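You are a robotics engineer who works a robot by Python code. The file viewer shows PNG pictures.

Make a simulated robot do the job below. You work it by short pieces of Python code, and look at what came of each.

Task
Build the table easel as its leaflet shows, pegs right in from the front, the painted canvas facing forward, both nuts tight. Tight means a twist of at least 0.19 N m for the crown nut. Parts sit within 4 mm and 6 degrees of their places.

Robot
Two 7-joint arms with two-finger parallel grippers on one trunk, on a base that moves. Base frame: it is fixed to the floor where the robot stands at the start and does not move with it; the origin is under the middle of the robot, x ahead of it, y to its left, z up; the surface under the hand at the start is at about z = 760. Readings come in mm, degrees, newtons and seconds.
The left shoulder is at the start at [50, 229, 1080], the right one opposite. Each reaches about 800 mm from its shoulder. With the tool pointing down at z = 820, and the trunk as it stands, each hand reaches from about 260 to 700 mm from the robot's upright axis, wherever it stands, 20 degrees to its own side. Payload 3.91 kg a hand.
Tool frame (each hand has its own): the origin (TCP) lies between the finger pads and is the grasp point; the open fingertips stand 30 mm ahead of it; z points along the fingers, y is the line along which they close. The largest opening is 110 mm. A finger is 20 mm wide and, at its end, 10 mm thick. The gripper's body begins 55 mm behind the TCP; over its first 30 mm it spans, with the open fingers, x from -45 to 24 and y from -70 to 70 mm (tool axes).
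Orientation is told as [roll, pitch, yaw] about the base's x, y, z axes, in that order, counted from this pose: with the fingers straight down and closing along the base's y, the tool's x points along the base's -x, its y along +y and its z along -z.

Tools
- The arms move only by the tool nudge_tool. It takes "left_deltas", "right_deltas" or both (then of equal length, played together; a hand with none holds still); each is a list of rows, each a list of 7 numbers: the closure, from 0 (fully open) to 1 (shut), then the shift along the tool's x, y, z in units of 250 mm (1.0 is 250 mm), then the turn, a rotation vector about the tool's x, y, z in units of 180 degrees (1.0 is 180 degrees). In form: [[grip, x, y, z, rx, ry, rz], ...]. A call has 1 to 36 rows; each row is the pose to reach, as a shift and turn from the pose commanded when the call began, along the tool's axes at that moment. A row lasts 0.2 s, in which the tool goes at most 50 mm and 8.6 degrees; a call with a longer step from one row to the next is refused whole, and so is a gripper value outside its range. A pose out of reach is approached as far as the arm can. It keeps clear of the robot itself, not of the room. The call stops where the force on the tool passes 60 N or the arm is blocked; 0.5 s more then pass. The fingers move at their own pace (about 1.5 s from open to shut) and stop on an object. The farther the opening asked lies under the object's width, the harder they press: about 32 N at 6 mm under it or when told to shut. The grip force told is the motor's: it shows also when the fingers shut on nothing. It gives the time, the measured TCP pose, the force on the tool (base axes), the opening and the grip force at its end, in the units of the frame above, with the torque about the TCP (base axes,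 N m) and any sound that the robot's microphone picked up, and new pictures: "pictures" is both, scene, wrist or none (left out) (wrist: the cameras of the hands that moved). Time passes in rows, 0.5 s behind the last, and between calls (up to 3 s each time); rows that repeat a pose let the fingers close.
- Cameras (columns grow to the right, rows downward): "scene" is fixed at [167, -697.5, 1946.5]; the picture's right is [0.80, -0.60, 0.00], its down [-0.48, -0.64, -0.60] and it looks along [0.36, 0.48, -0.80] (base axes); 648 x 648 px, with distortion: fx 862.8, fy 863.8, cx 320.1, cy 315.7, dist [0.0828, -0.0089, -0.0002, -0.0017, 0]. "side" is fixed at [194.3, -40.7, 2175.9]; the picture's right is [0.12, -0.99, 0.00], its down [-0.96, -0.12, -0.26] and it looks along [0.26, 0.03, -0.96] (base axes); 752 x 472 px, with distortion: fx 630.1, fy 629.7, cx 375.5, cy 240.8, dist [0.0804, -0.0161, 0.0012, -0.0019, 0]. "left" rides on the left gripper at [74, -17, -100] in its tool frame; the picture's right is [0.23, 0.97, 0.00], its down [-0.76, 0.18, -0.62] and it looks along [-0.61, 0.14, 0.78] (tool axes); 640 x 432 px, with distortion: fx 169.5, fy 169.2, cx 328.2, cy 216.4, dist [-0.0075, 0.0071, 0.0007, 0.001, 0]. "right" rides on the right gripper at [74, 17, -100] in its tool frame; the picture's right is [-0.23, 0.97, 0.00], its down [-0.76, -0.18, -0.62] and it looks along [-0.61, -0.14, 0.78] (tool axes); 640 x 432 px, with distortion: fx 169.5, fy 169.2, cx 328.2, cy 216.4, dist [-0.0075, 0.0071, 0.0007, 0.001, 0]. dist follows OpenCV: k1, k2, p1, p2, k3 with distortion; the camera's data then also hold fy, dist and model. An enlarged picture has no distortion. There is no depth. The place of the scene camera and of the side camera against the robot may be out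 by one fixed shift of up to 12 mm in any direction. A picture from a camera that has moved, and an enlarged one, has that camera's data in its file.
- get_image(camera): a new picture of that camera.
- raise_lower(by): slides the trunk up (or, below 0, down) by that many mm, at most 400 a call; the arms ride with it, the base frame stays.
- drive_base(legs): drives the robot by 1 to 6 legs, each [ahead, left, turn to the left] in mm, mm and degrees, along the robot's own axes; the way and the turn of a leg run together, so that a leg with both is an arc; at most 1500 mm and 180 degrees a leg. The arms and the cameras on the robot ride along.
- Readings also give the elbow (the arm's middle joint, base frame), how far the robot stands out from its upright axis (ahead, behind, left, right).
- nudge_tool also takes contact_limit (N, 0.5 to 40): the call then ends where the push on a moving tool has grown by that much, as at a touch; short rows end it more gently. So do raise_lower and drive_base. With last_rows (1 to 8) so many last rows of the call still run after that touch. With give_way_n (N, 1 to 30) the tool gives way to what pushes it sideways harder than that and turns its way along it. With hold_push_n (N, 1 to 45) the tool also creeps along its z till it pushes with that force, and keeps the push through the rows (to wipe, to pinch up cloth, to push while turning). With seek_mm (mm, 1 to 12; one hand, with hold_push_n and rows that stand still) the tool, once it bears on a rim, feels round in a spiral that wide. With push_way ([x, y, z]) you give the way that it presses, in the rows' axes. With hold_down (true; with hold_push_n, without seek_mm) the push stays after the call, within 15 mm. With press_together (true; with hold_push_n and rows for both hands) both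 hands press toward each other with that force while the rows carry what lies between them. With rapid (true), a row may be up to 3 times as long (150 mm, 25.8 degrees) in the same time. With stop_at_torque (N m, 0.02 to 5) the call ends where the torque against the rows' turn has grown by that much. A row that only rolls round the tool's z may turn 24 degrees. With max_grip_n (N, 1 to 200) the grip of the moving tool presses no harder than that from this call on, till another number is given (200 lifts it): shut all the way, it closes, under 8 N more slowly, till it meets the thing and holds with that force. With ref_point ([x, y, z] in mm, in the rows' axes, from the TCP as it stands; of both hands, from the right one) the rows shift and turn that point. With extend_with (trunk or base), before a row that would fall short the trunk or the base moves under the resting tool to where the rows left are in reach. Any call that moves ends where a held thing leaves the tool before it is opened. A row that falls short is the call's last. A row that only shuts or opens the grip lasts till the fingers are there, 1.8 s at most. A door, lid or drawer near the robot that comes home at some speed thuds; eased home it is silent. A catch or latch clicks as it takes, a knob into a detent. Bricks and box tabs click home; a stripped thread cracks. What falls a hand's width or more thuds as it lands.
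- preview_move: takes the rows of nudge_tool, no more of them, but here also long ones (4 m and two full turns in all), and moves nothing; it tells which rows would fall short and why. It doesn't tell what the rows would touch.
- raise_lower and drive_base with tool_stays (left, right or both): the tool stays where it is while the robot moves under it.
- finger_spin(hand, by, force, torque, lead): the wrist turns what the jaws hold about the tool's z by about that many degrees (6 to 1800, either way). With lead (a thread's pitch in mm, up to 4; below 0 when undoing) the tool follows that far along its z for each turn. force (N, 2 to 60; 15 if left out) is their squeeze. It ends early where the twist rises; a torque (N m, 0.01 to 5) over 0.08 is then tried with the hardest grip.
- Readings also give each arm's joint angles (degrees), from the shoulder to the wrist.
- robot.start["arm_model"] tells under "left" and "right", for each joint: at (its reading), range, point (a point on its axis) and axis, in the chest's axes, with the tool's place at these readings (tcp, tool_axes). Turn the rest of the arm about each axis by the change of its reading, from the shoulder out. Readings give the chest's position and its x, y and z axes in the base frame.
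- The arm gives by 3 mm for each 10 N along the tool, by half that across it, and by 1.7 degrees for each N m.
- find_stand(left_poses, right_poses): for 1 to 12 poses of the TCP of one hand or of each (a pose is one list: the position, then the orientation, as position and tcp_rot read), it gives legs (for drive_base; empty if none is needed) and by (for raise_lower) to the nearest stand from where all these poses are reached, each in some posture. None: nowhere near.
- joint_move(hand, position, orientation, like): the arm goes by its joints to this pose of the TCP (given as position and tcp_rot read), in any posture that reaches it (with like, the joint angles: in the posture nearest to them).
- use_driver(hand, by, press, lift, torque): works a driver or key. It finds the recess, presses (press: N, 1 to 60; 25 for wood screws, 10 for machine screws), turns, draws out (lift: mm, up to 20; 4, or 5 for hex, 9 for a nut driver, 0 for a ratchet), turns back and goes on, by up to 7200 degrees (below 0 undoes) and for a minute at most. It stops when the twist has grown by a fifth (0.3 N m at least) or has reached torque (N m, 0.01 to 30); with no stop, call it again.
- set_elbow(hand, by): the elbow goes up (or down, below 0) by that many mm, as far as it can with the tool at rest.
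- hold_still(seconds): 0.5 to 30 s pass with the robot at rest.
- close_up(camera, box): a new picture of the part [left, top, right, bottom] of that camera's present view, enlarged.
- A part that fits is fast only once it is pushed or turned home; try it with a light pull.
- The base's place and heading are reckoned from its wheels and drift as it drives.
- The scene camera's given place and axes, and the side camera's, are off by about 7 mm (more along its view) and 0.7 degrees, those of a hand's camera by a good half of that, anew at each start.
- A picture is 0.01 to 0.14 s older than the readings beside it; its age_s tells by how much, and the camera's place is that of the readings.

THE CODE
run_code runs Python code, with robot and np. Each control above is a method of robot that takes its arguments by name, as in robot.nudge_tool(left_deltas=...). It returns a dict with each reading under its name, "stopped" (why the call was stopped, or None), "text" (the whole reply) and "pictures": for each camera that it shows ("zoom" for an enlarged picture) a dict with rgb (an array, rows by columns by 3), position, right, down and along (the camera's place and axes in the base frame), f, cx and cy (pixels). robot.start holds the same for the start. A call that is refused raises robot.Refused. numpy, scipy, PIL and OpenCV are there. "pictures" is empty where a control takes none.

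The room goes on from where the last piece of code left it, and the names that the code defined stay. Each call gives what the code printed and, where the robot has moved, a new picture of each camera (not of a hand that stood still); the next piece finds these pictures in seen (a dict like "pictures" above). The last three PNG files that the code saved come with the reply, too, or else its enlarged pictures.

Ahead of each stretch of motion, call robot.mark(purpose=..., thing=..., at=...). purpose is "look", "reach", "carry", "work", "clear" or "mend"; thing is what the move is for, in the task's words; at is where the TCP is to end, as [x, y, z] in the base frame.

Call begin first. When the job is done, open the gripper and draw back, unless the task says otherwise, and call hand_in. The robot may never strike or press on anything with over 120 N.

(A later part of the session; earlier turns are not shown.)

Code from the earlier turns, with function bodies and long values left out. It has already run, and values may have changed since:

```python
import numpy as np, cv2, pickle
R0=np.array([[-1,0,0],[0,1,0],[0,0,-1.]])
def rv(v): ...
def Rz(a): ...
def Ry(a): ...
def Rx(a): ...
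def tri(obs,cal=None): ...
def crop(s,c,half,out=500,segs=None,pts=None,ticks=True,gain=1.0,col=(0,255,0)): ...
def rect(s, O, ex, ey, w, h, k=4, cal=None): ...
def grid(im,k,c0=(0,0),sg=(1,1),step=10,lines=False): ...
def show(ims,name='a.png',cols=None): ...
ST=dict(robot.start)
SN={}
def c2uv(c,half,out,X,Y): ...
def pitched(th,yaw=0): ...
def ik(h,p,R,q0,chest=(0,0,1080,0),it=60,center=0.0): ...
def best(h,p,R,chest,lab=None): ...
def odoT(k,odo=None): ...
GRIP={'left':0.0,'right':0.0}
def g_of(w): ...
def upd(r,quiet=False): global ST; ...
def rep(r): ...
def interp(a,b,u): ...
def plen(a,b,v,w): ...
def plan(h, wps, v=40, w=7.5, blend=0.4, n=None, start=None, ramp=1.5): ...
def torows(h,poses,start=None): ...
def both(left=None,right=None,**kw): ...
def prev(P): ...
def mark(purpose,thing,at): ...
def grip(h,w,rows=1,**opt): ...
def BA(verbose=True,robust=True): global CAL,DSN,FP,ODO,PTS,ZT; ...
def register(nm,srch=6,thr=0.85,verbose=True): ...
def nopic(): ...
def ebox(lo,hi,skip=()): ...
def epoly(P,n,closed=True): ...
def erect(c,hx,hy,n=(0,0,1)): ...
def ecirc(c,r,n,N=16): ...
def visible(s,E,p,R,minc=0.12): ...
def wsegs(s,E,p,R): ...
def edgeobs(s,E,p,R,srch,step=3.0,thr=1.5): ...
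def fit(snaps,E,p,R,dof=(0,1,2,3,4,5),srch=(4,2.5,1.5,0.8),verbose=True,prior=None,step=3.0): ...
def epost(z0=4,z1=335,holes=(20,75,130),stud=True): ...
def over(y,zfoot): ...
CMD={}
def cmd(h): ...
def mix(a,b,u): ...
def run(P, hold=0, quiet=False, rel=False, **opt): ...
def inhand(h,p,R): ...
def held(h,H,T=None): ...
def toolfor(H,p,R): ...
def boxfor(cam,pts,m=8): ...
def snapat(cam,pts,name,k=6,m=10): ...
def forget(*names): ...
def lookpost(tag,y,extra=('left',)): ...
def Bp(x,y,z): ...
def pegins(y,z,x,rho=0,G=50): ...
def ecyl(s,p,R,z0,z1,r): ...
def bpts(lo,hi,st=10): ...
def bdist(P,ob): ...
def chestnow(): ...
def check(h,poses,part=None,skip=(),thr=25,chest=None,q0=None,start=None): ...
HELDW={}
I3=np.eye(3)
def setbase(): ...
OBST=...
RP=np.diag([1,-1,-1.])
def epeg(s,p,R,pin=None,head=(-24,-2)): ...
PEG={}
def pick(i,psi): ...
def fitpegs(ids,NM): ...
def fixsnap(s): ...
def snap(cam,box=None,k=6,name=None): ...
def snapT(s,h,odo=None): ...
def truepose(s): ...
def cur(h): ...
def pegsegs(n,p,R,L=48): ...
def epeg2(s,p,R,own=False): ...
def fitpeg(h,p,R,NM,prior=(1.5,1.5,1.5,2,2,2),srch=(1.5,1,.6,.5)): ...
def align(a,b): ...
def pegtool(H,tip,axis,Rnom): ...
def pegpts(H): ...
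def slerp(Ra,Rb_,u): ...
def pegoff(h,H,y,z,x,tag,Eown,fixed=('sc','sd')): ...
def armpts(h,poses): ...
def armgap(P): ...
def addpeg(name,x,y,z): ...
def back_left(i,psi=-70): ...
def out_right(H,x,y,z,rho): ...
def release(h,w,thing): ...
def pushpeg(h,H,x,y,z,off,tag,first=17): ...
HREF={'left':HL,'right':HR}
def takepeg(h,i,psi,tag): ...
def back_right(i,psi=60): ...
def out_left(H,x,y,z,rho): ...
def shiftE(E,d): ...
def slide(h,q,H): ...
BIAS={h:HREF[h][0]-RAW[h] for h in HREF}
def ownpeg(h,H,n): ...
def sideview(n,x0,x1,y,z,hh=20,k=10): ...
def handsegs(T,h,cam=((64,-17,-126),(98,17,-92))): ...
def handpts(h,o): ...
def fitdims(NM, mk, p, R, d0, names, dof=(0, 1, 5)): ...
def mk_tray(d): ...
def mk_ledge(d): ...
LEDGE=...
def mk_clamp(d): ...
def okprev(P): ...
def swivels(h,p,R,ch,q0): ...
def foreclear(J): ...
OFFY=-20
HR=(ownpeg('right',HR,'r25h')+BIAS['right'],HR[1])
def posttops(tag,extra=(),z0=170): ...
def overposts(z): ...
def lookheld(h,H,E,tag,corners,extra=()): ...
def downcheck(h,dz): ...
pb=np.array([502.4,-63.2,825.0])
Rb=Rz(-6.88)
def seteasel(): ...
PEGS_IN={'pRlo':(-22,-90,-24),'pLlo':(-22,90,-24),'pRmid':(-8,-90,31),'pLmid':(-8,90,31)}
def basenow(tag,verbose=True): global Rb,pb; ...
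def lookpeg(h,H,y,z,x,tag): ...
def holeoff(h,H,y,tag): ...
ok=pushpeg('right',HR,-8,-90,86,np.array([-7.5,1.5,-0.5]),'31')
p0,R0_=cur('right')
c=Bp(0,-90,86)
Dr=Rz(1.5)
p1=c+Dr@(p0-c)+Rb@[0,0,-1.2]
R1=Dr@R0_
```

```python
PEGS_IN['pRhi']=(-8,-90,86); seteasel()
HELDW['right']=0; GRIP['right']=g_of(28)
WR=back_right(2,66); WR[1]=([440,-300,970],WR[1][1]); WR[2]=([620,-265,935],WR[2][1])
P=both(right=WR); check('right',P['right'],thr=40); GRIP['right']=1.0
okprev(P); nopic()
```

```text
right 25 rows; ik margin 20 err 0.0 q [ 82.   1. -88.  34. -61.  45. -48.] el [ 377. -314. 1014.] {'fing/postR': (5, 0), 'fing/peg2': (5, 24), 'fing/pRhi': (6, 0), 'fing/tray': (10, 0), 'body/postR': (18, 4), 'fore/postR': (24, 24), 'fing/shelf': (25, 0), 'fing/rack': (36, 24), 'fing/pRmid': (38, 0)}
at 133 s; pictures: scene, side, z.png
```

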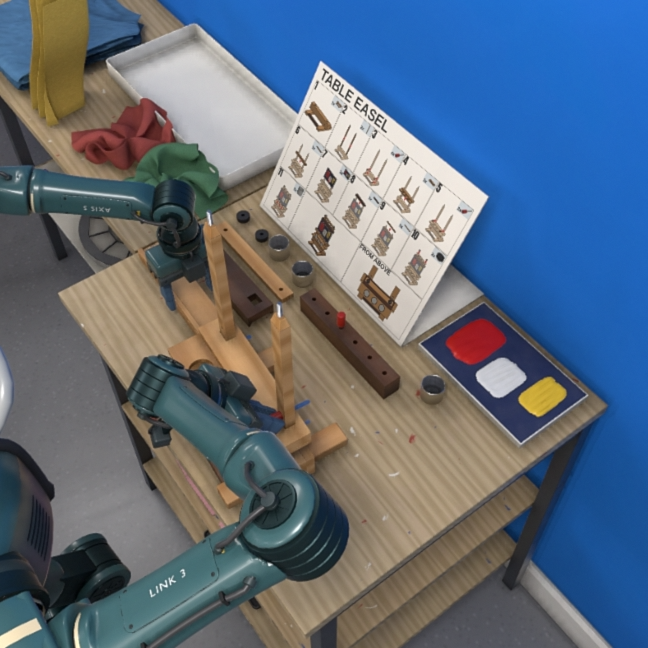

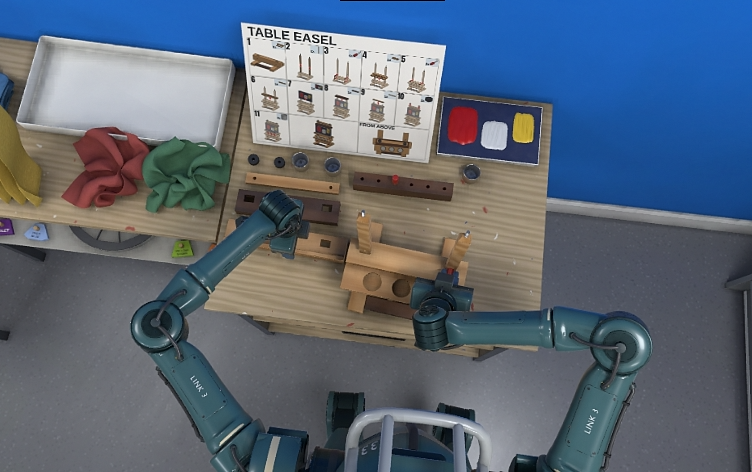

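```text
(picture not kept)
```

```python
release('right',28,'peg')
WR=back_right(2,66); WR[0]=(cur('right')[0]+[-40,0,42],)+WR[0][1:]; WR[1]=([430,-300,970],WR[1][1]); WR[2]=([620,-265,935],WR[2][1])
P=both(right=WR); check('right',P['right'],thr=30)
mark('reach','peg',pick(2,66)[0])
r=run(P); assert not r['stopped']
def takepeg(h,i,psi,tag):
    n=h[0]+tag; snap(h,[220,0,560,260] if h=='left' else [100,0,440,260],6,n); register(n,verbose=False); BA(False)
    old=PEG[i].copy(); fitpegs([i],[n,'sd2','sc2']); assert np.abs(PEG[i]-old).max()<2
    p,R=pick(i,psi); mark('reach','peg',p)
    run(both(**{h:[(p,R,24)]},v=12),rel=True,quiet=True)
    r=robot.nudge_tool(**{h+'_deltas':[[1,0,0,0,0,0,0]]}); GRIP[h]=1.0; upd(r,True); print('grip',r[h+'_opening'],r[h+'_ft_force'],'miss',cur(h)[0]-p)
    assert 11<ST[h+'_opening']<15
    H=inhand(h,PEG[i],RP); H=(np.array([H[0][0],-0.3,H[0][2]]),HREF[h][1]); HELDW[h]=14
    mark('carry','peg',cur(h)[0]+[0,0,60])
    r=run(both(**{h:[(cur(h)[0]+[0,0,60],)]},v=18),rel=True,quiet=True); print('lifted',r['stopped'],r[h+'_ft_force'])
    del OBST[f'peg{i}']
    snap(h,[275,160,380,232],6,n+'h'); q=ownpeg(h,H,n+'h')+BIAS[h]; print('in hand',H[0],q)
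    return (q,H[1])
HR=takepeg('right',2,66,'33')
basenow('33')
WR,pe=out_right(HR,-8,90,86,10); WR[0]=([620,-270,945],WR[0][1]); WR[1]=([440,-300,965],WR[1][1]); WR[2]=([365,-130,965],WR[2][1])
P=both(right=WR); check('right',P['right'],pegpts(HR),thr=30); armgap(P); okprev(P)
nopic()
```

```text
released right 27.3 [0.1, 0.1, 0.4] []
right 25 rows; ik margin 17 err 0.0 q [ 82.   1. -88.  35. -61.  45. -48.] el [ 377. -315. 1014.] {'fing/peg2': (5, 24), 'fing/postR': (6, 0), 'fing/pRhi': (6, 0), 'fing/tray': (9, 0), 'fing/shelf': (24, 0), 'fore/postR': (24, 24)}
t 139.5 stopped: None
 l p [537.5 193.8 825.4] rpy [ -0.2   0.2 -92.8] F [-0.2, 0.6, -0.5] T [0.0, -0.01, -0.02] open 66.3 g 0.0 q [94, 49, -103, 85, -87, 81, 123] el [288, 349, 1066]
 r p [693.5 -30.5 863.8] rpy [   0.6   50.  -113.4] F [0.5, 1.3, 0.2] T [0.01, 0.01, -0.01] open 27.3 g 0.1 q [83, 1, -90, 35, -60, 44, -48] el [378, -312, 1018]
 chest [20.0, -100.7, 1053.9] {"right joints allow a turn about the tool's z of": [230.0, -120.0]}
 right rows 25 miss [-1.   0.5  1.5] rot [-0.2 -0.4  0.1]
fit p [700.81 -17.1  809.04] eul [180.   0.   0.] {'r33': (28, 0.01), 'sd2': (28, 0.02), 'sc2': (28, 0.06)}
grip 12.5 [0.0, 0.7, -0.1] miss [ 1.18 -0.39  1.1 ]
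lifted None [0.0, -0.1, 0.5]
in hand [-13.41  -0.3   31.09] [-13.25  -0.65  31.28]
base moved at L,R [[-1.0, 0.1], [-2.1, 0.1]] [504.2 -64.4 825. ] -5.56
right 25 rows; ik margin 7 err 0.0 q [ 109.   -9. -101.  101. -114.   84.  -57.] el [ 358. -265. 1149.] {'part/postL': (6, 24), 'part/tray': (19, 24), 'fing/shelf': (19, 24), 'part/pRhi': (21, 17), 'part/rack': (24, 0)}
arm gap 100 at 24
at 143 s; pictures: scene, right, side, z.png
```

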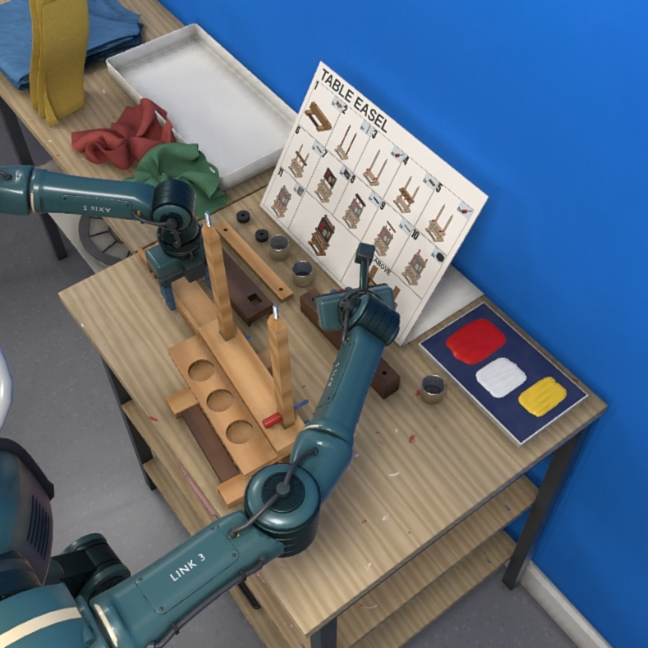

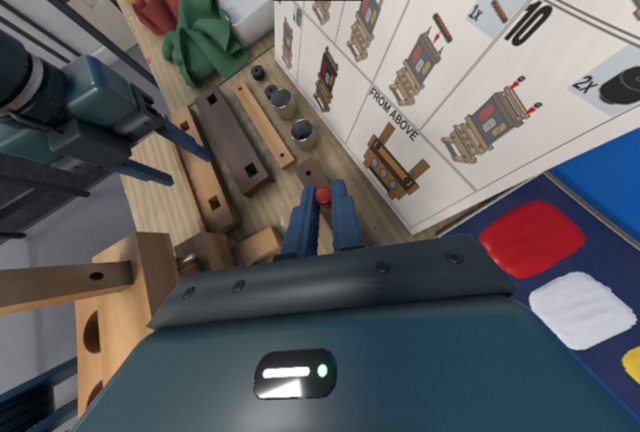

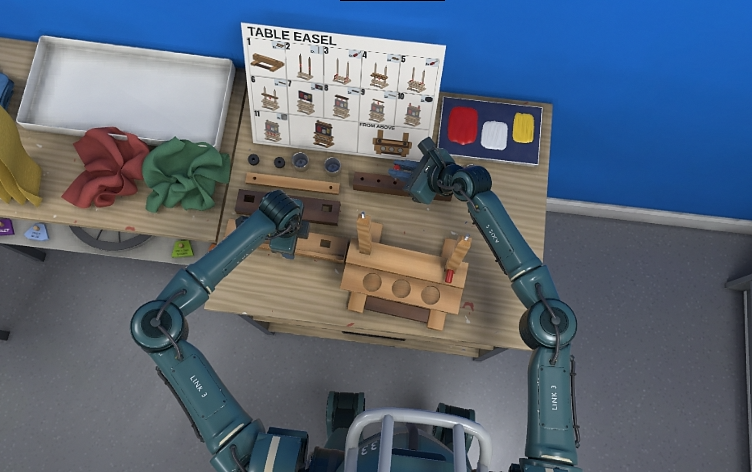

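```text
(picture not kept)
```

```python
mark('carry','peg',pe)
r=run(P)
lookpeg('right',HR,90,86,-8,'34')
o1,o2=holeoff('right',HR,90,'34')
```

```text
t 148.5 stopped: None
 l p [537.9 193.7 825.2] rpy [ -0.2   0.2 -92.8] F [-0.2, 0.0, 0.0] T [0.0, 0.03, -0.01] open 66.3 g 0.0 q [94, 49, -102, 85, -87, 81, 123] el [291, 350, 1063]
 r p [423.7  31.7 927.2] rpy [ 13.1 -38.8 -14.1] F [-0.5, 0.4, 0.1] T [0.01, 0.0, 0.01] open 12.5 g 31.5 q [113, -9, -104, 101, -111, 80, -55] el [351, -262, 1169]
 chest [19.4, -99.1, 1054.7] {"right joints allow a turn about the tool's z of": [260.0, -120.0]}
 right rows 25 miss [ 0.7 -0.4  0.7] rot [0.2 0.1 0.2]
base moved at L,R [[-0.1, -0.0], [-0.0, -0.0]] [504.1 -64.4 825. ] -5.54
pred tip-hole [-5.28  0.36  0.22] axis [100.    0.3  -0.1]
fit p [512.9   24.79 911.12] eul [ 0.    0.   -5.54] {'sc34': (202, 0.19), 'sd34': (152, 0.1)}
post at [ 0.14 -0.41  0.12]
fit p [453.87  31.63 912.01] eul [90.68 47.6  84.75] {'sc34': (86, 0.04), 'sd34': (91, 0.14)}
fixed: tip-hole [-5.42  0.95  0.53] axis [100.   -0.4  -0.8]
fit p [506.69 -65.01 821.92] eul [ 0.21  0.02 -5.54] {'r34': (243, 0.25)}
own: tip-hole [-7.93  1.06  2.97]
at 148 s; pictures: scene, right, side, a.png, b.png
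```

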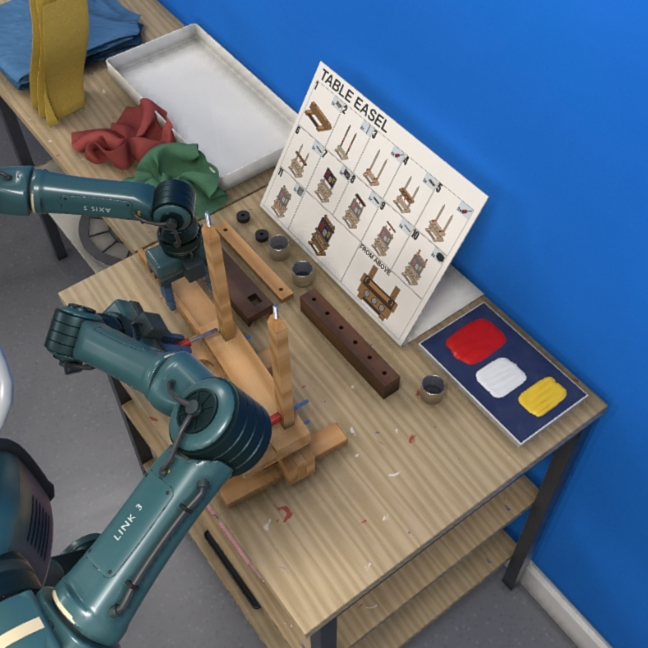

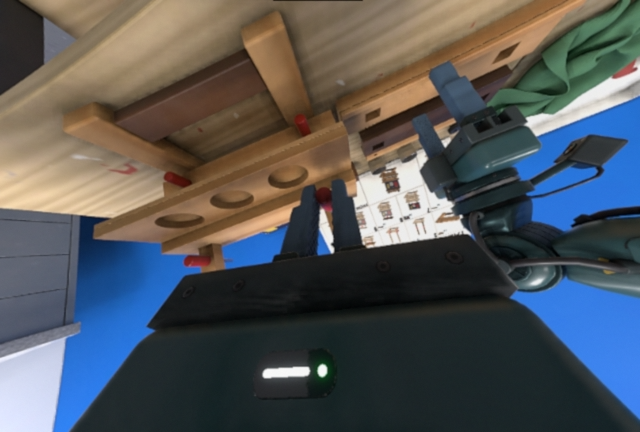

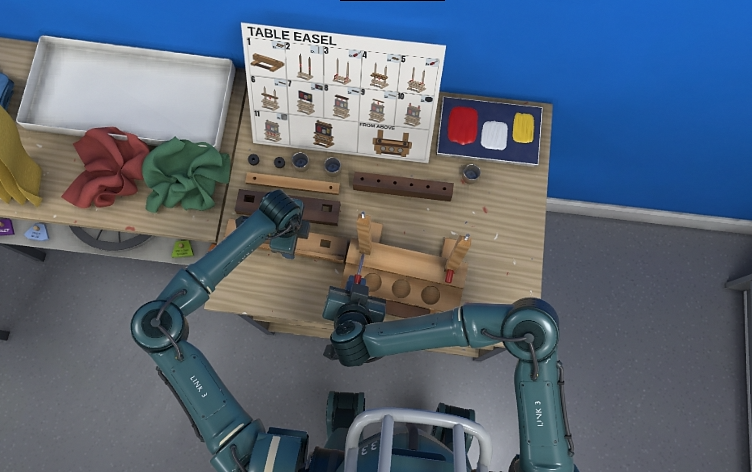

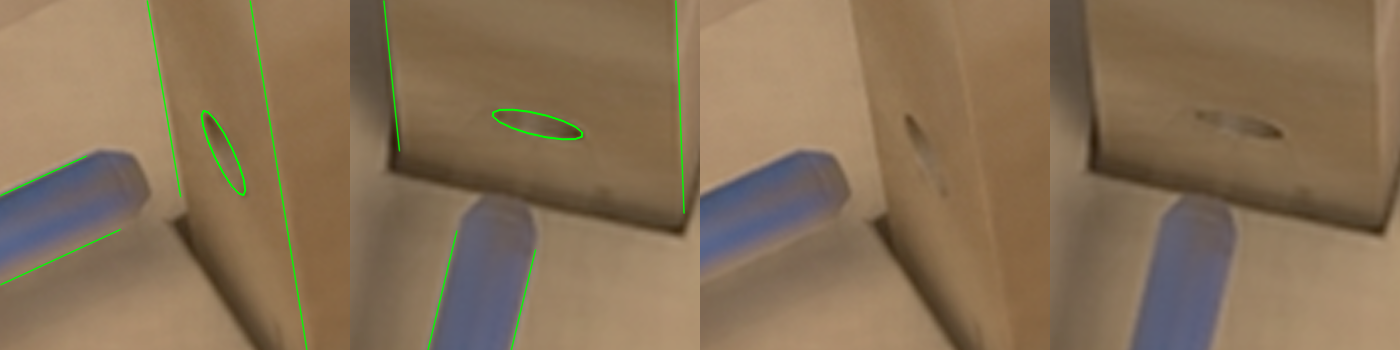

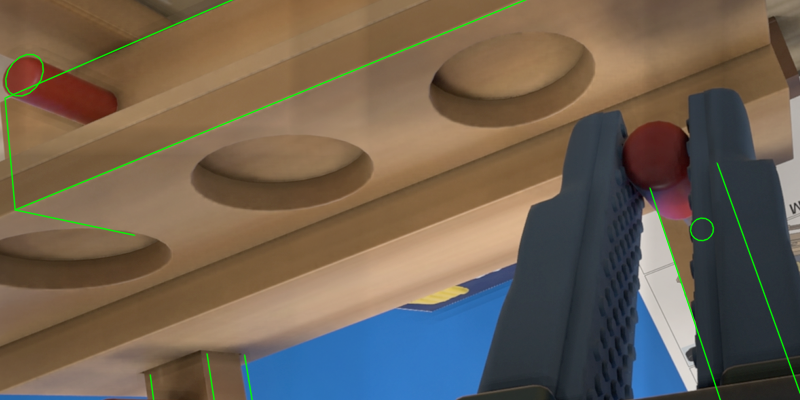

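```python
ok=pushpeg('right',HR,-8,90,86,np.array([-6.0,0.95,0.9]),'35')
if ok: show([sideview('sc35b',-55,45,90,86),sideview('sd35b',-55,45,90,86)],'a.png',1)
else: nopic()
```

```text
stage 1 None moved [22.35 -1.07 -0.52] F [-0.6, -0.7, -1.2] T [-0.03, 0.04, -0.01]
base moved at L,R [[1.3, -0.3], [0.3, -0.3]] [504.9 -64.8 825. ] -5.83
stage 2 None gap 30.9 moved [32.21 -0.44  0.8 ] F [-0.9, 0.2, -2.6] T [-0.01, 0.09, -0.02] open 12.5
base moved at L,R [[1.0, 0.0], [0.8, 0.0]] [505.8 -64.8 825. ] -5.89
shoulder from face [ 1.   -1.19  0.47]
at 152 s; pictures: scene, right, side, a.png
```

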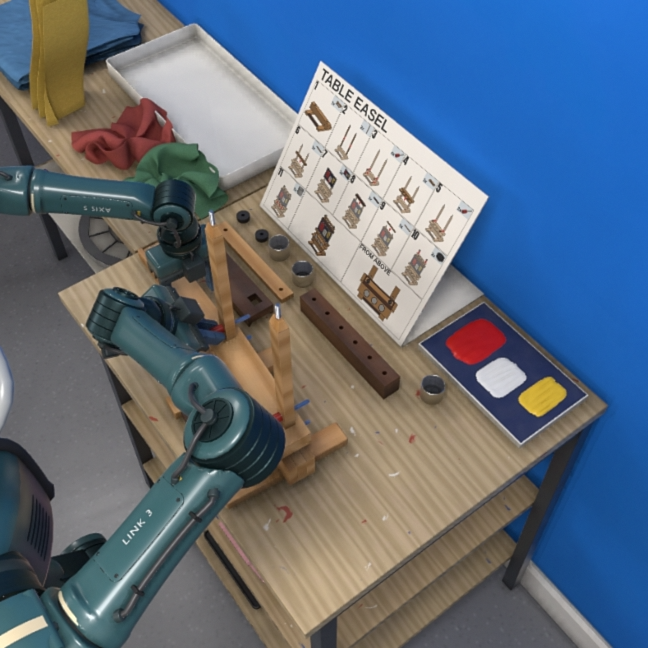

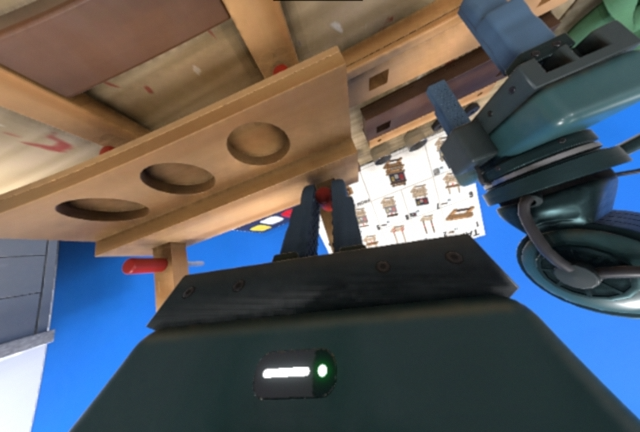

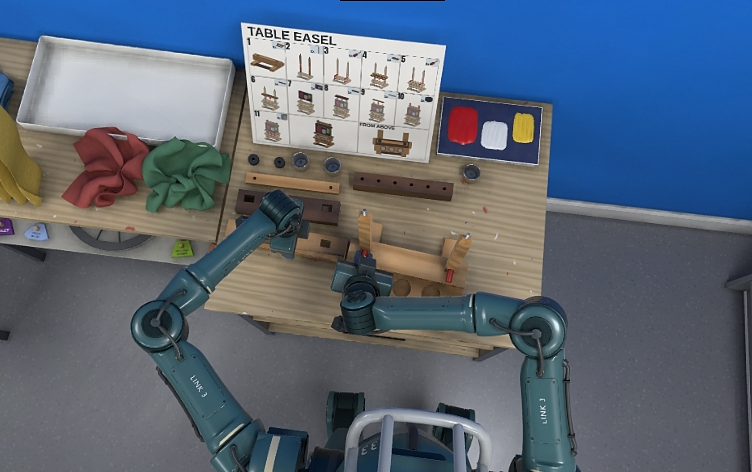

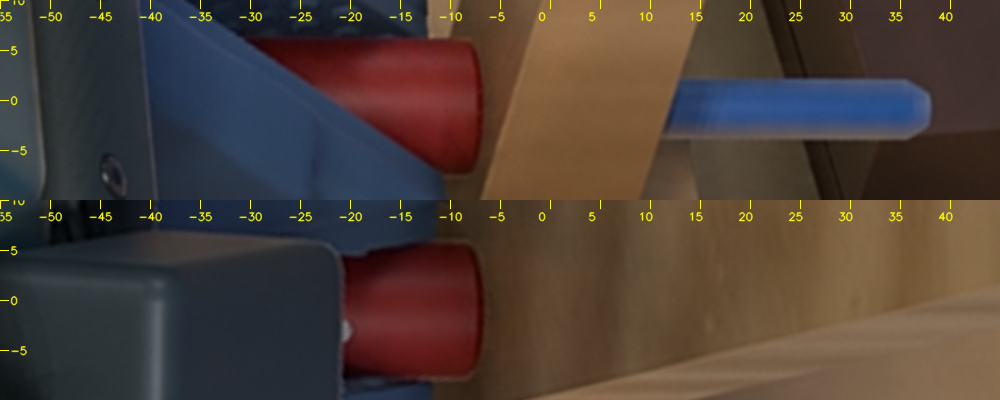

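```python
PEGS_IN['pLhi']=(-8,90,86); seteasel()
print('knee R t0',tri([(SN['sdF'],c2uv((720,800),260,700,497,375)),(SN['scF'],c2uv((150,1050),260,700,365,330))]), 'knee L',tri([(SN['sdF'],c2uv((720,800),260,700,197,340)),(SN['scF'],c2uv((150,1050),260,700,330,280))]))
snap('side',[230,360,520,472],3,'sdB'); snap('scene',[0,340,220,648],3,'scB')
show([crop(SN['sdB'],(430,170),440,600,gain=1.6),crop(SN['scB'],(330,460),470,600,gain=1.6)],'a.png')
s=SN['l24']; sg=[]
c=np.array([20,-101,0.])
for z in(300,500,760,1000): sg+=[(c+[x,-200,z],c+[x,200,z]) for x in(100,200)]
snap('left',[0,0,300,300],3,'lB'); s=SN['lB']
show(grid(rect(s,[100,-101,700],[1,0,0],[0,0,1],700,1300,0.6),0.6,(100,700),(1,1),100,True),'b.png')
```

```text
knee R t0 (array([ 202.09, -116.76,  898.38]), [5.306788382786925, 5.306788382786935]) knee L (array([206.33, 141.37, 514.41]), [0.19061051231593357, 0.19061051231592116])
at 152 s; pictures: a.png, b.png
```

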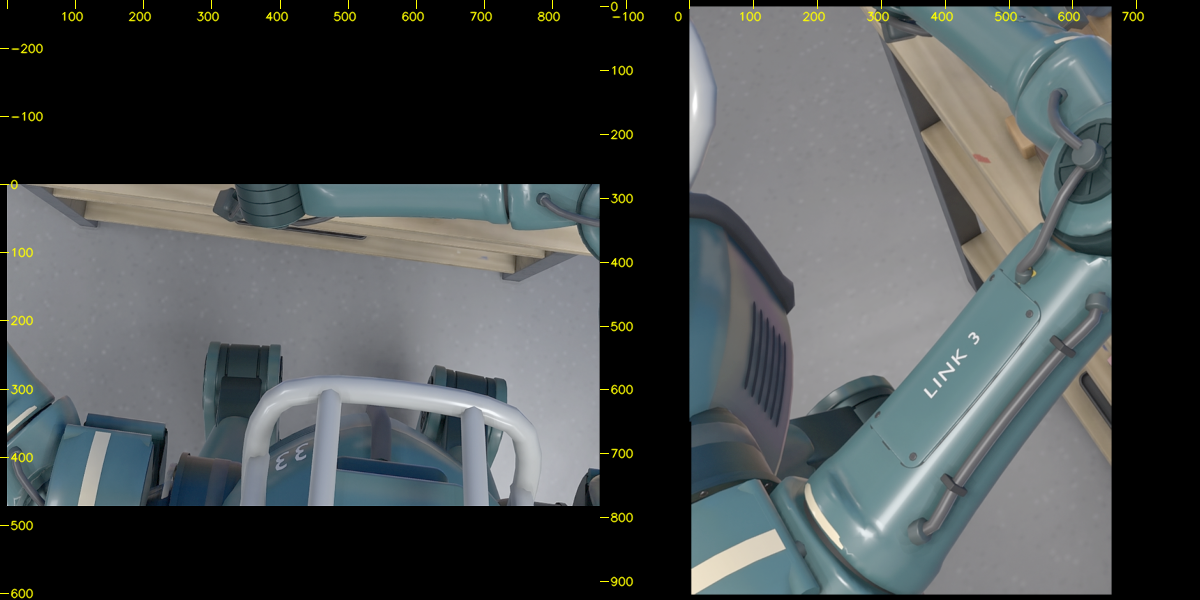

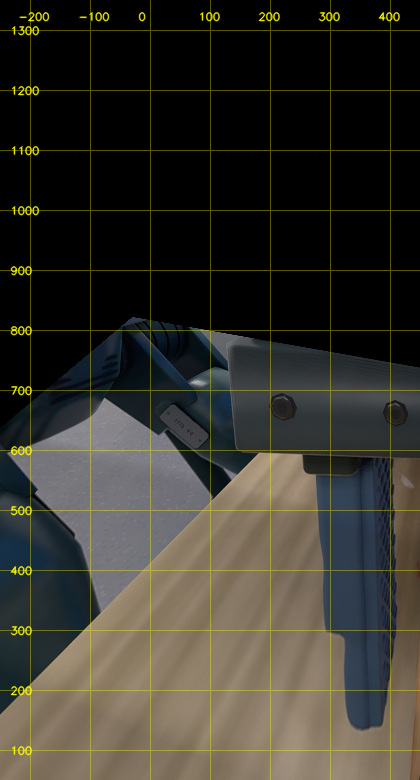

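```python
RD=Rx(45)@R0; RPN=Rx(90)@R0; RPL=Rb@Ry(-90)@RPN
def dragpose(y,z=774.6,o=108,x=870): return np.array([x,y,z])-RD@[0,o/2,30],RD
cposes=[dragpose(-315,800),dragpose(-315),dragpose(-367),(np.array([870,-440,768.]),RPN),(np.array([870,-412,768.]),RPN),(np.array([860,-412,820.]),RPN),(Bp(-25,-134,215),RPL),(Bp(-16,-134,186),RPL)]
for ch in[(170,-520,950,30),(170,-520,1000,30),(190,-550,1000,35),(190,-550,1050,35),(150,-480,950,25),(220,-600,1050,40)]:
    print(ch,[int(best('right',p,R,ch)) for p,R in cposes])
ch=(190,-550,1000,35)
for p,R in cposes: best('right',p,R,ch,'x')
nopic()
```

```text
(170, -520, 950, 30) [28, 26, 25, 22, 23, 22, 8, 6]
(170, -520, 1000, 30) [23, 20, 20, 23, 24, 23, -2, -10]
(190, -550, 1000, 35) [30, 30, 29, 26, 27, 23, -27, -17]
(190, -550, 1050, 35) [27, 24, 23, 25, 25, 27, -27, -29]
(150, -480, 950, 25) [16, 13, 14, 19, 15, 21, 14, 13]
(220, -600, 1050, 40) [36, 33, 31, 23, 23, 23, -107, -74]
x             r margin   31 q [  75.   42.  -77.   58.  -67.   54. -141.] elbow [ 667. -729.  940.] wrist [ 870. -509.  917.]
x             r margin   31 q [  61.   36.  -52.   56.  -86.   61. -141.] elbow [ 651. -715.  887.] wrist [ 870. -509.  892.]
x             r margin   29 q [  58.   45.  -51.   63.  -83.   62. -143.] elbow [ 647. -762.  886.] wrist [ 870. -561.  892.]
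x             r margin   26 q [  77.   47. -121.   53. -137.  -61.  -43.] elbow [ 663. -762.  941.] wrist [ 870. -630.  768.]
x             r margin   28 q [  77.   44. -119.   51. -136.  -59.  -42.] elbow [ 665. -742.  937.] wrist [ 870. -602.  768.]
x             r margin   24 q [  87.   49. -123.   63. -136.  -53.  -42.] elbow [ 666. -770.  977.] wrist [ 860. -602.  820.]
x             r margin  -27 q [  55.    6.  -50.  120. -164.   61. -144.] elbow [ 584. -571.  832.] wrist [ 463. -388. 1037.]
x             r margin  -18 q [  43.    1.  -45.  121. -164.   58. -157.] elbow [ 537. -574.  782.] wrist [ 466. -388. 1007.]
at 152 s; pictures: z.png
```

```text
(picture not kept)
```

```python
def fam(h,p,R,ch,lab):
    rng=np.random.default_rng(0); S_=[]
    for k in range(25):
        q0=np.array([rng.uniform(30,110),rng.uniform(10,60),rng.uniform(-130,-20),rng.uniform(40,110),rng.uniform(-150,0),rng.uniform(30,90),rng.uniform(-160,160)])
        q,e,m,J=ik(h,p,R,q0,ch,50,0.1)
        if e<1 and q[5]>0 and q[4]<0: S_.append((m,q,J))
    if not S_: print(lab,'none'); return
    m,q,J=max(S_,key=lambda s:s[0]); print(lab,'margin',round(m),q.round(0),'el',J[3].round(0))
for ch in[(190,-550,1000,35),(170,-520,920,30),(150,-480,900,20)]:
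  print(ch)
  for nm,Rr in(('cam near',I3),('cam far',Rz(180))):
    for i in(1,4,7):
        p,R=cposes[i]; fam('right',p,R@Rr,ch,f'  {nm} {i}')
nopic()
```

```text
(190, -550, 1000, 35)
  cam near 1 margin 31 [  58.   33.  -42.   56.  -94.   66. -141.] el [ 645. -706.  870.]
  cam near 4 margin 13 [ 52.  44. -62.  51.  -8.  54. 159.] el [ 635. -764.  861.]
  cam near 7 none
  cam far 1 margin 54 [ 69.  40. -71.  56. -72.  54.  37.] el [ 662. -724.  918.]
  cam far 4 margin 49 [ 39.  31. -18.  51. -53.  62.  -4.] el [ 601. -732.  803.]
  cam far 7 none
(170, -520, 920, 30)
  cam near 1 margin 29 [  70.   28.  -43.   48.  -93.   75. -143.] el [ 627. -677.  838.]
  cam near 4 none
  cam near 7 margin 10 [  70.    9.  -53.  119. -154.   58. -137.] el [ 599. -575.  826.]
  cam far 1 margin 46 [ 80.  34. -72.  48. -69.  64.  35.] el [ 636. -697.  879.]
  cam far 4 margin 48 [ 49.  29. -17.  50. -61.  67.   6.] el [ 590. -710.  754.]
  cam far 7 margin 10 [  74.   12.  -57.  119. -154.   56.   48.] el [ 609. -585.  846.]
(150, -480, 900, 20)
  cam near 1 none
  cam near 4 none
  cam near 7 margin 21 [  71.    5.  -50.  115. -143.   54. -145.] el [ 560. -588.  814.]
  cam far 1 none
  cam far 4 none
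  cam far 7 margin 21 [  75.    7.  -53.  115. -143.   51.   39.] el [ 567. -598.  829.]
at 152 s; pictures: z.png
```

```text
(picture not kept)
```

```python
def tilted(tiltvec,yaw): return rv(tiltvec)@pitched(0,yaw)
release('right',28,'peg')
p0,R0_=cur('right')
Rpark=tilted(Rz(-40)@[30,0,0],-120)
WR=[(p0+[-40,0,42],R0_,28),([385,-150,975],tilted([0,-30,0],-35),50),([470,-400,930],tilted([15,-20,0],-95),90),([500,-430,915],Rpark,108)]
P=both(right=WR); check('right',P['right'],thr=30); okprev(P)
mark('clear','peg',[500,-430,915])
r=run(P)
basenow('36')
E_LEDGE=epoly([(-25,137.7,19.8),(20,137.7,19.8),(20,-137.7,19.8),(-25,-137.7,19.8)],(0,0,1),False)+erect((0,90,19.8),8.6,11.6)+erect((0,-90,19.8),8.6,11.6)+epoly([(-33.3,137.7,27.8),(-33.3,-137.7,27.8)],(0,0,1),False)+epoly([(-33.3,137.7,0),(-33.3,-137.7,0)],(-1,0,0),False)
snap('left',[160,0,460,260],6,'l36'); snapat('side',[LEDGE[0]+[40,140,28],LEDGE[0]+[-50,-140,0],LEDGE[0]+[40,-140,28],LEDGE[0]+[-50,140,0]],'sd36l')
fit(['sd36l'],E_LEDGE,LEDGE[0],LEDGE[1],dof=(0,1,5))
pq,Rq=fit(['l36'],E_LEDGE,LEDGE[0],LEDGE[1],dof=(0,1,2,5),prior=[3,2,2,1,1,1])
PT={}; PT=posttops('36t',z0=150)
show([crop(SN['l36'],LEDGE[0]+[-10,-20,20],110,500,wsegs(SN['l36'],E_LEDGE,pq,Rq),ticks=False),crop(SN['sd36l'],LEDGE[0],150,500,wsegs(SN['sd36l'],E_LEDGE,pq,Rq),ticks=False)],'a.png')
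```

```text
released right 27.5 [-0.5, -0.3, -0.1] []
right 20 rows; ik margin 12 err 0.0 q [100.  76. -97. 103. -75.  64. -35.] el [ 164. -624. 1069.] {'fing/pLhi': (5, 0), 'fing/postL': (8, 0), 'fing/tray': (9, 0), 'fing/shelf': (23, 0)}
t 157.3 stopped: None
 l p [537.9 193.7 825.4] rpy [ -0.2   0.2 -92.8] F [0.8, -1.0, 0.2] T [0.03, -0.01, -0.02] open 66.3 g 0.1 q [94, 49, -102, 85, -87, 81, 123] el [291, 350, 1063]
 r p [ 498.  -430.8  915.4] rpy [   5.6   29.6 -118.7] F [0.1, 0.3, -0.1] T [0.01, 0.01, 0.0] open 106.0 g 0.1 q [104, 76, -102, 104, -74, 63, -35] el [164, -626, 1070]
 chest [18.8, -99.5, 1053.5] {"right joints allow a turn about the tool's z of": [210.0, -130.0]}
 right rows 20 miss [-2.  -0.8  0.4] rot [ 0.1  0.  -0.2]
base moved at L,R [[-2.1, 0.0], [-1.1, 0.0]] [504.2 -64.6 825. ] -5.56
fit p [547.04 212.74 760.72] eul [ 0.   0.  -2.8] {'sd36l': (258, 0.23)}
fit p [546.78 213.79 761.11] eul [ 0.    0.   -2.85] {'l36': (168, 0.03)}
fit p [ 511.64   24.68 1129.75] eul [ 0.05 -0.39 -5.56] {'sc36t': (326, 0.13), 'sd36t': (238, 0.11)}
90 top in base frame [ -1.22  89.61 304.75]
fit p [ 494.4  -153.86 1129.43] eul [-0.07 -0.41 -5.56] {'sc36t': (325, 0.08), 'sd36t': (238, 0.14)}
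-90 top in base frame [ -1.09 -89.76 304.43]
at 157 s; pictures: scene, right, side, a.png
```

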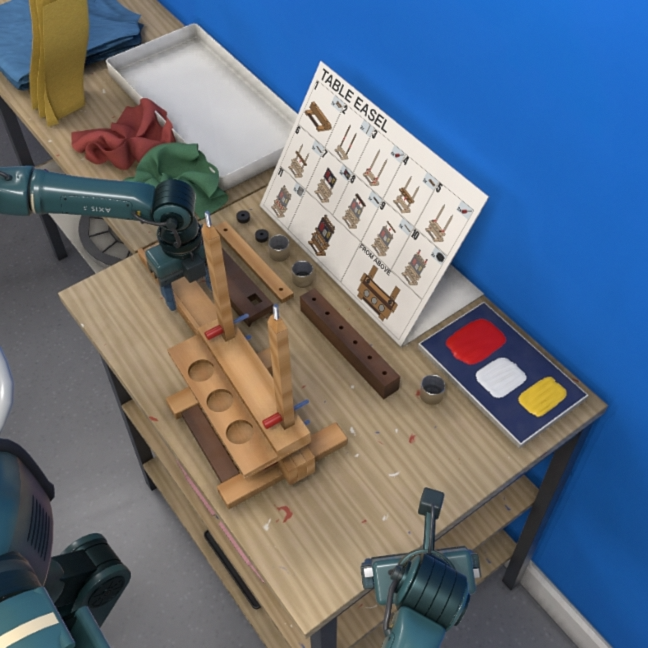

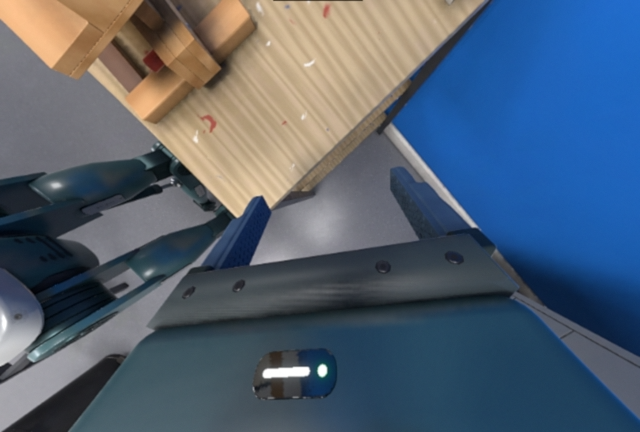

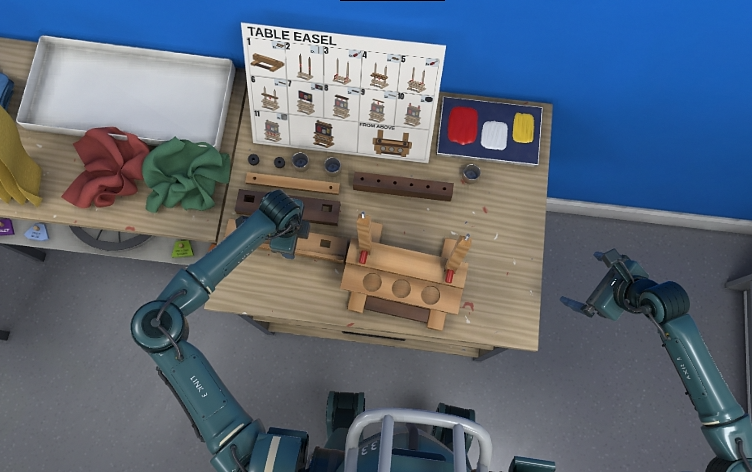

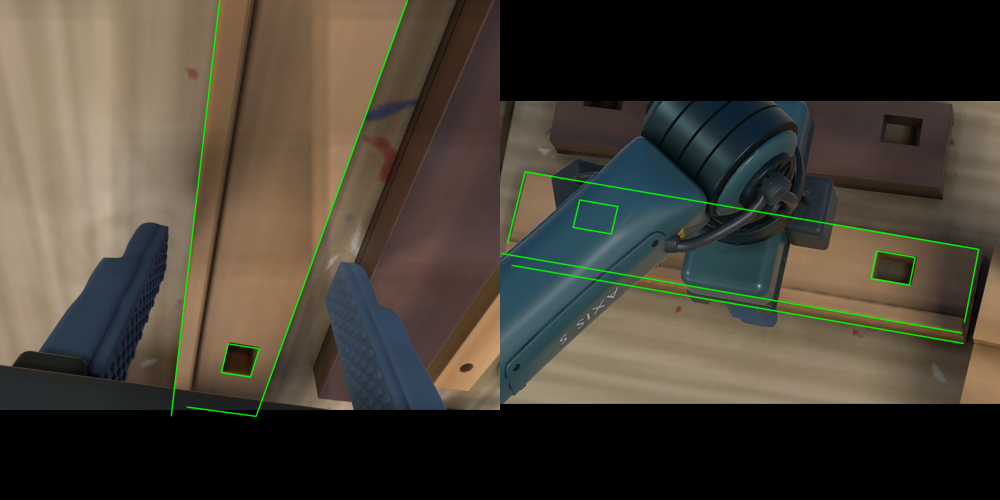

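```python
gL=pq+Rq@[-6.7,OFFY,31.8]; RLg=Rq@pitched(0,270)
mark('reach','ledge',gL)
r=run(both(left=[(gL,RLg,63)],v=12),rel=True)
grip('left',0); assert 50<ST['left_opening']<56
HLg=inhand('left',pq,Rq); HELDW['left']=54; del OBST['ledge']
p0,R0_=cur('left'); pe,Re=toolfor(HLg,*overposts(1161))
mark('carry','ledge',pe)
r=run(both(left=[(p0+[0,3,40],),(p0+[-25,20,178],Re)],v=35),rel=True,quiet=True); print(r['stopped'],r['left_ft_force'],r['left_wrist_torque'])
up=min(ST['trunk travel left (down, up)'][1]-3,1162-held('left',HLg)[0][2]); print(up)
r=upd(robot.raise_lower(by=float(up)),True); CMD.clear()
p,R=held('left',HLg); print('ledge underside z',p[2]); assert p[2]>1157
PT=posttops('37t',z0=150); pe,Re=toolfor(HLg,*overposts(1162))
P=both(left=[(pe,Re)],v=35); okprev(P)
r=run(P)
CL=([20,138,28],[-34,-138,0],[20,-138,28],[-34,138,0])
p,R=lookheld('left',HLg,E_LEDGE,'37',CL,extra=[('left',[200,0,440,260])])
downcheck('left',916-p[2])
```

```text
t 158.6 stopped: None
 l p [539.4 194.4 791.5] rpy [ -0.1   0.  -92.8] F [-0.2, 0.7, -0.4] T [0.0, 0.02, 0.03] open 63.9 g 0.0 q [90, 48, -103, 84, -88, 77, 122] el [290, 350, 1048]
 r p [ 498.  -430.5  915.5] rpy [   5.8   29.6 -118.4] F [-0.5, 0.2, -0.2] T [0.03, 0.0, 0.02] open 106.0 g 0.0 q [104, 76, -102, 104, -74, 63, -35] el [164, -626, 1070]
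 chest [18.8, -99.5, 1053.5] {"left joints allow a turn about the tool's z of": [290.0, -50.0]}
 left rows 5 miss [ 0.3  0.3 -1.4] rot [0.  0.1 0. ]
t 159.7 stopped: None
 l p [539.  194.7 791.5] rpy [  0.2  -0.1 -92.8] F [-0.1, 0.3, 0.0] T [-0.01, -0.05, 0.02] open 53.9 g 31.6 q [90, 49, -103, 84, -89, 77, 123] el [287, 350, 1048]
 r p [ 498.  -430.6  915.5] rpy [   5.7   29.6 -118.4] F [0.9, 1.6, 0.6] T [-0.01, 0.02, -0.02] open 106.0 g 0.1 q [104, 76, -102, 104, -74, 63, -35] el [164, -626, 1070]
 chest [18.9, -99.5, 1053.5] {'left_mean force': [-0.1, 0.08, 0.01], 'right_mean force': [-0.02, 0.17, 0.04], "left joints allow a turn about the tool's z of": [290.0, -50.0]}
None [-0.9, 0.4, -2.0] [-0.05, 0.0, -0.01]
218.54509156200936
ledge underside z 1159.8429166409123
fit p [ 511.68   24.76 1129.36] eul [ 0.02 -0.39 -5.56] {'sc37t': (326, 0.12), 'sd37t': (238, 0.1)}
90 top in base frame [ -1.19  89.69 304.36]
fit p [ 494.41 -153.85 1129.46] eul [-0.05 -0.42 -5.56] {'sc37t': (325, 0.12), 'sd37t': (238, 0.16)}
-90 top in base frame [ -1.08 -89.75 304.46]
t 167.5 stopped: None
 l p [ 493.4  -83.7 1193.2] rpy [  0.2  -0.2 -95.6] F [-0.6, -0.5, -1.6] T [-0.04, 0.02, -0.01] open 53.9 g 31.8 q [107, 15, -94, 83, -74, 93, 152] el [360, 187, 1361]
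 r p [ 500.6 -430.2 1132.6] rpy [   5.7   29.6 -118.4] F [0.4, 0.0, -0.1] T [0.0, 0.04, -0.04] open 106.0 g 0.0 q [105, 76, -102, 104, -74, 63, -35] el [164, -623, 1292]
 chest [20.1, -100.5, 1271.8] {"left joints allow a turn about the tool's z of": [320.0, -20.0]}
 left rows 11 miss [-0.9 -0.5  0.8] rot [-0.1  0.  -0.1]
pred [ 502.1  -65.2 1162.8] [-0.1  -0.   -5.65]
fit p [ 502.05  -64.66 1161.27] eul [ 0.19 -0.89 -5.96] {'sd37': (263, 0.35), 'sc37': (269, 0.24), 'l37': (115, 0.36)}
 post 90 in part frame [ 0.29 -0.06]
 post -90 in part frame [1.67 0.5 ]
left {'arm': np.float64(14.8), 'fing': np.float64(45.9), 'body': np.float64(14.2), 'cam': np.float64(11.8)}
at 167 s; pictures: scene, right, left, side, a.png
```

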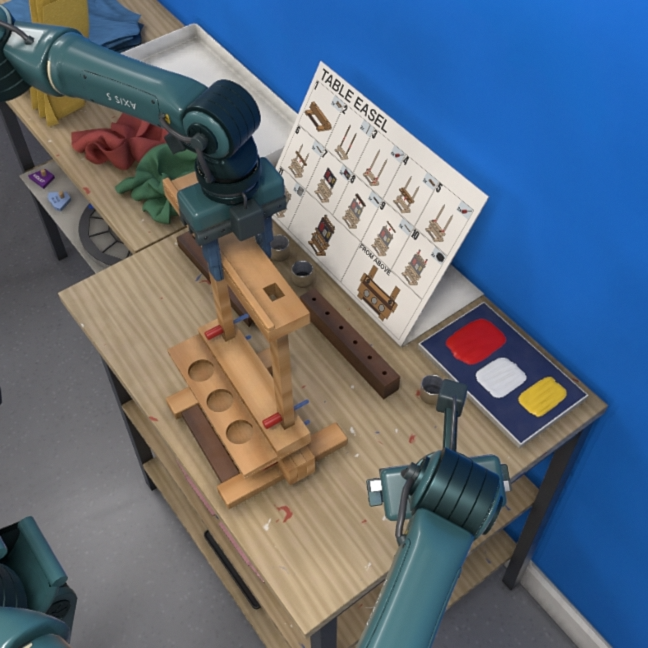

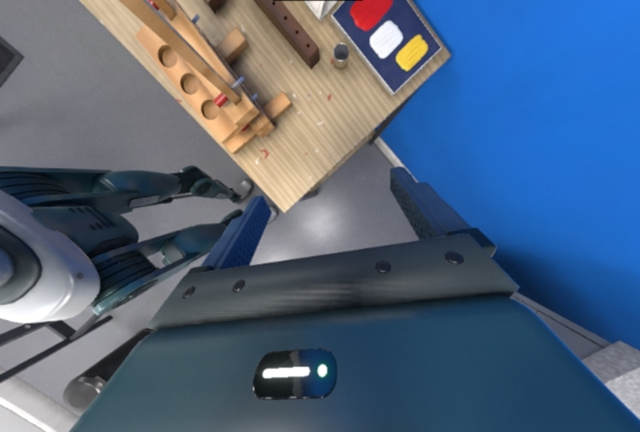

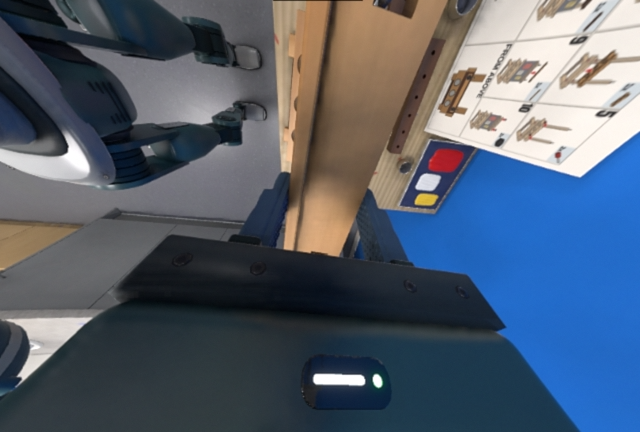

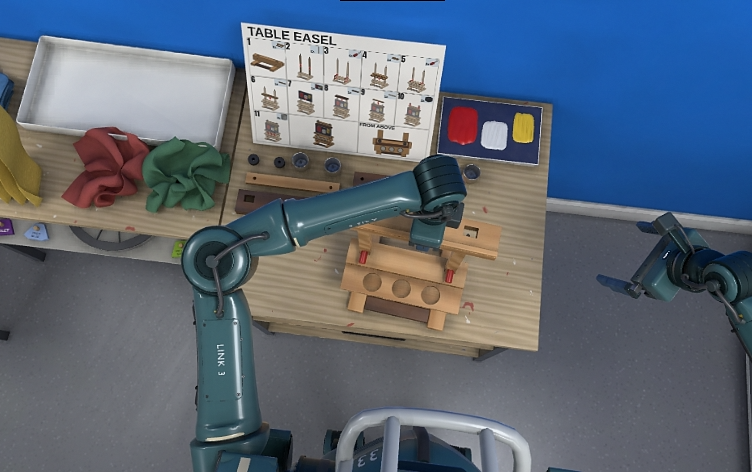

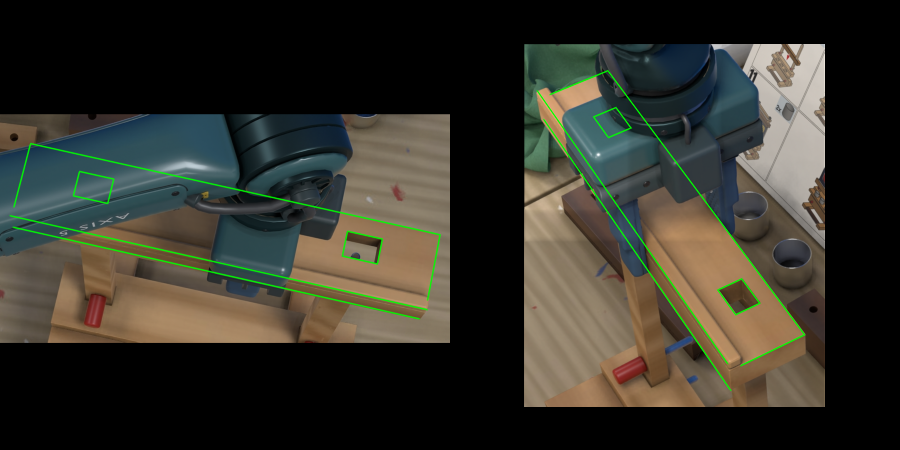

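```python
pm=mix((p,R),held('left',HLg),0.4); HLg=inhand('left',*pm)
def op(z,dx=0):
    c,R=overposts(z); return c+R@[dx,0,0],R
a=toolfor(HLg,*op(1152,0.6)); b=toolfor(HLg,*op(1090,1.3))
mark('carry','ledge',[a[0][0],a[0][1],948])
r=run({'left':plan('left',[(a[0],a[1],None,6),(b[0],b[1],None,6)],blend=0.1,ramp=0.5)},rel=True,contact_limit=6)
assert not r['stopped']
p,R=lookheld('left',HLg,E_LEDGE,'38',CL)
F=np.array(r['left_ft_force']); assert np.hypot(F[0],F[1])<2.5
r=upd(robot.raise_lower(by=float(926-p[2]))); CMD.clear()
p0,R0_=cur('left')
r=run({'left':plan('left',[(p0-[0,0,14],R0_,None,3)],ramp=0.5)},rel=True,contact_limit=4)
p,R=lookheld('left',HLg,E_LEDGE,'39',CL)
```

```text
t 170.8 stopped: None
 l p [ 495.8  -83.3 1120.9] rpy [ -0.1   0.1 -95.4] F [0.4, -0.1, -2.6] T [-0.07, -0.03, 0.01] open 53.9 g 31.7 q [101, 15, -98, 85, -79, 86, 153] el [369, 190, 1328]
 r p [ 500.5 -430.4 1132.7] rpy [   5.7   29.6 -118.4] F [0.5, -0.2, 1.0] T [-0.01, 0.04, 0.0] open 106.0 g 0.1 q [105, 76, -102, 104, -74, 63, -35] el [164, -623, 1292]
 chest [20.1, -100.6, 1271.8] {"left joints allow a turn about the tool's z of": [320.0, -20.0]}
 left rows 13 miss [-0.2  0.2 -0.4] rot [ 0.3 -0.2 -0.1]
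pred [ 504.3  -64.3 1089.8] [ 0.32 -0.2  -5.65]
fit p [ 504.5   -64.72 1089.64] eul [ 0.22 -0.44 -5.49] {'sd38': (270, 0.28), 'sc38': (248, 0.16)}
 post 90 in part frame [-1.41 -0.24]
 post -90 in part frame [-1.53  0.32]
t 173.5 stopped: None
 l p [495.8 -83.5 958.5] rpy [ -0.1   0.  -95.4] F [-1.1, 0.0, -2.2] T [-0.09, -0.01, 0.0] open 53.9 g 32.3 q [101, 15, -98, 85, -79, 86, 153] el [370, 186, 1165]
 r p [ 499.9 -431.3  969. ] rpy [   5.7   29.6 -118.4] F [-0.1, 0.5, -0.3] T [0.03, 0.04, 0.02] open 106.0 g 0.0 q [103, 76, -100, 104, -74, 63, -35] el [165, -627, 1130]
 chest [19.6, -100.4, 1110.6] {}
t 175.2 stopped: stopped in row 6 (left hand): the force on the tool changed by as much as was asked; the commanded pose now lies on the row's line, as far along as the tool got
 l p [495.4 -82.6 947.6] rpy [ -0.2   0.  -95.4] F [0.0, 0.0, -1.0] T [-0.13, 0.02, -0.01] open 53.9 g 31.8 q [100, 15, -98, 85, -80, 85, 153] el [370, 192, 1158]
 r p [ 499.7 -431.2  968.6] rpy [   5.7   29.6 -118.4] F [-0.2, -0.4, 0.1] T [0.0, 0.02, -0.01] open 106.0 g 0.1 q [103, 76, -101, 104, -74, 63, -35] el [165, -627, 1130]
 chest [19.4, -100.4, 1110.5] {"left joints allow a turn about the tool's z of": [320.0, -20.0], 'stopped in row 6 (left hand)': "the force on the tool changed by as much as was asked; the commanded pose now lies on the row's line, as far along as the tool got"}
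 left rows 6 miss [-0.4  0.9  3.1] rot [0.  0.1 0. ]
pred [503.8 -63.6 916.4] [ 0.22 -0.1  -5.65]
fit p [503.49 -64.88 917.23] eul [ 0.08  0.02 -5.56] {'sd39': (254, 0.22), 'sc39': (248, 0.09)}
 post 90 in part frame [-0.54  0.01]
 post -90 in part frame [-0.42  0.57]
at 175 s; pictures: scene, right, left, side, a.png
```

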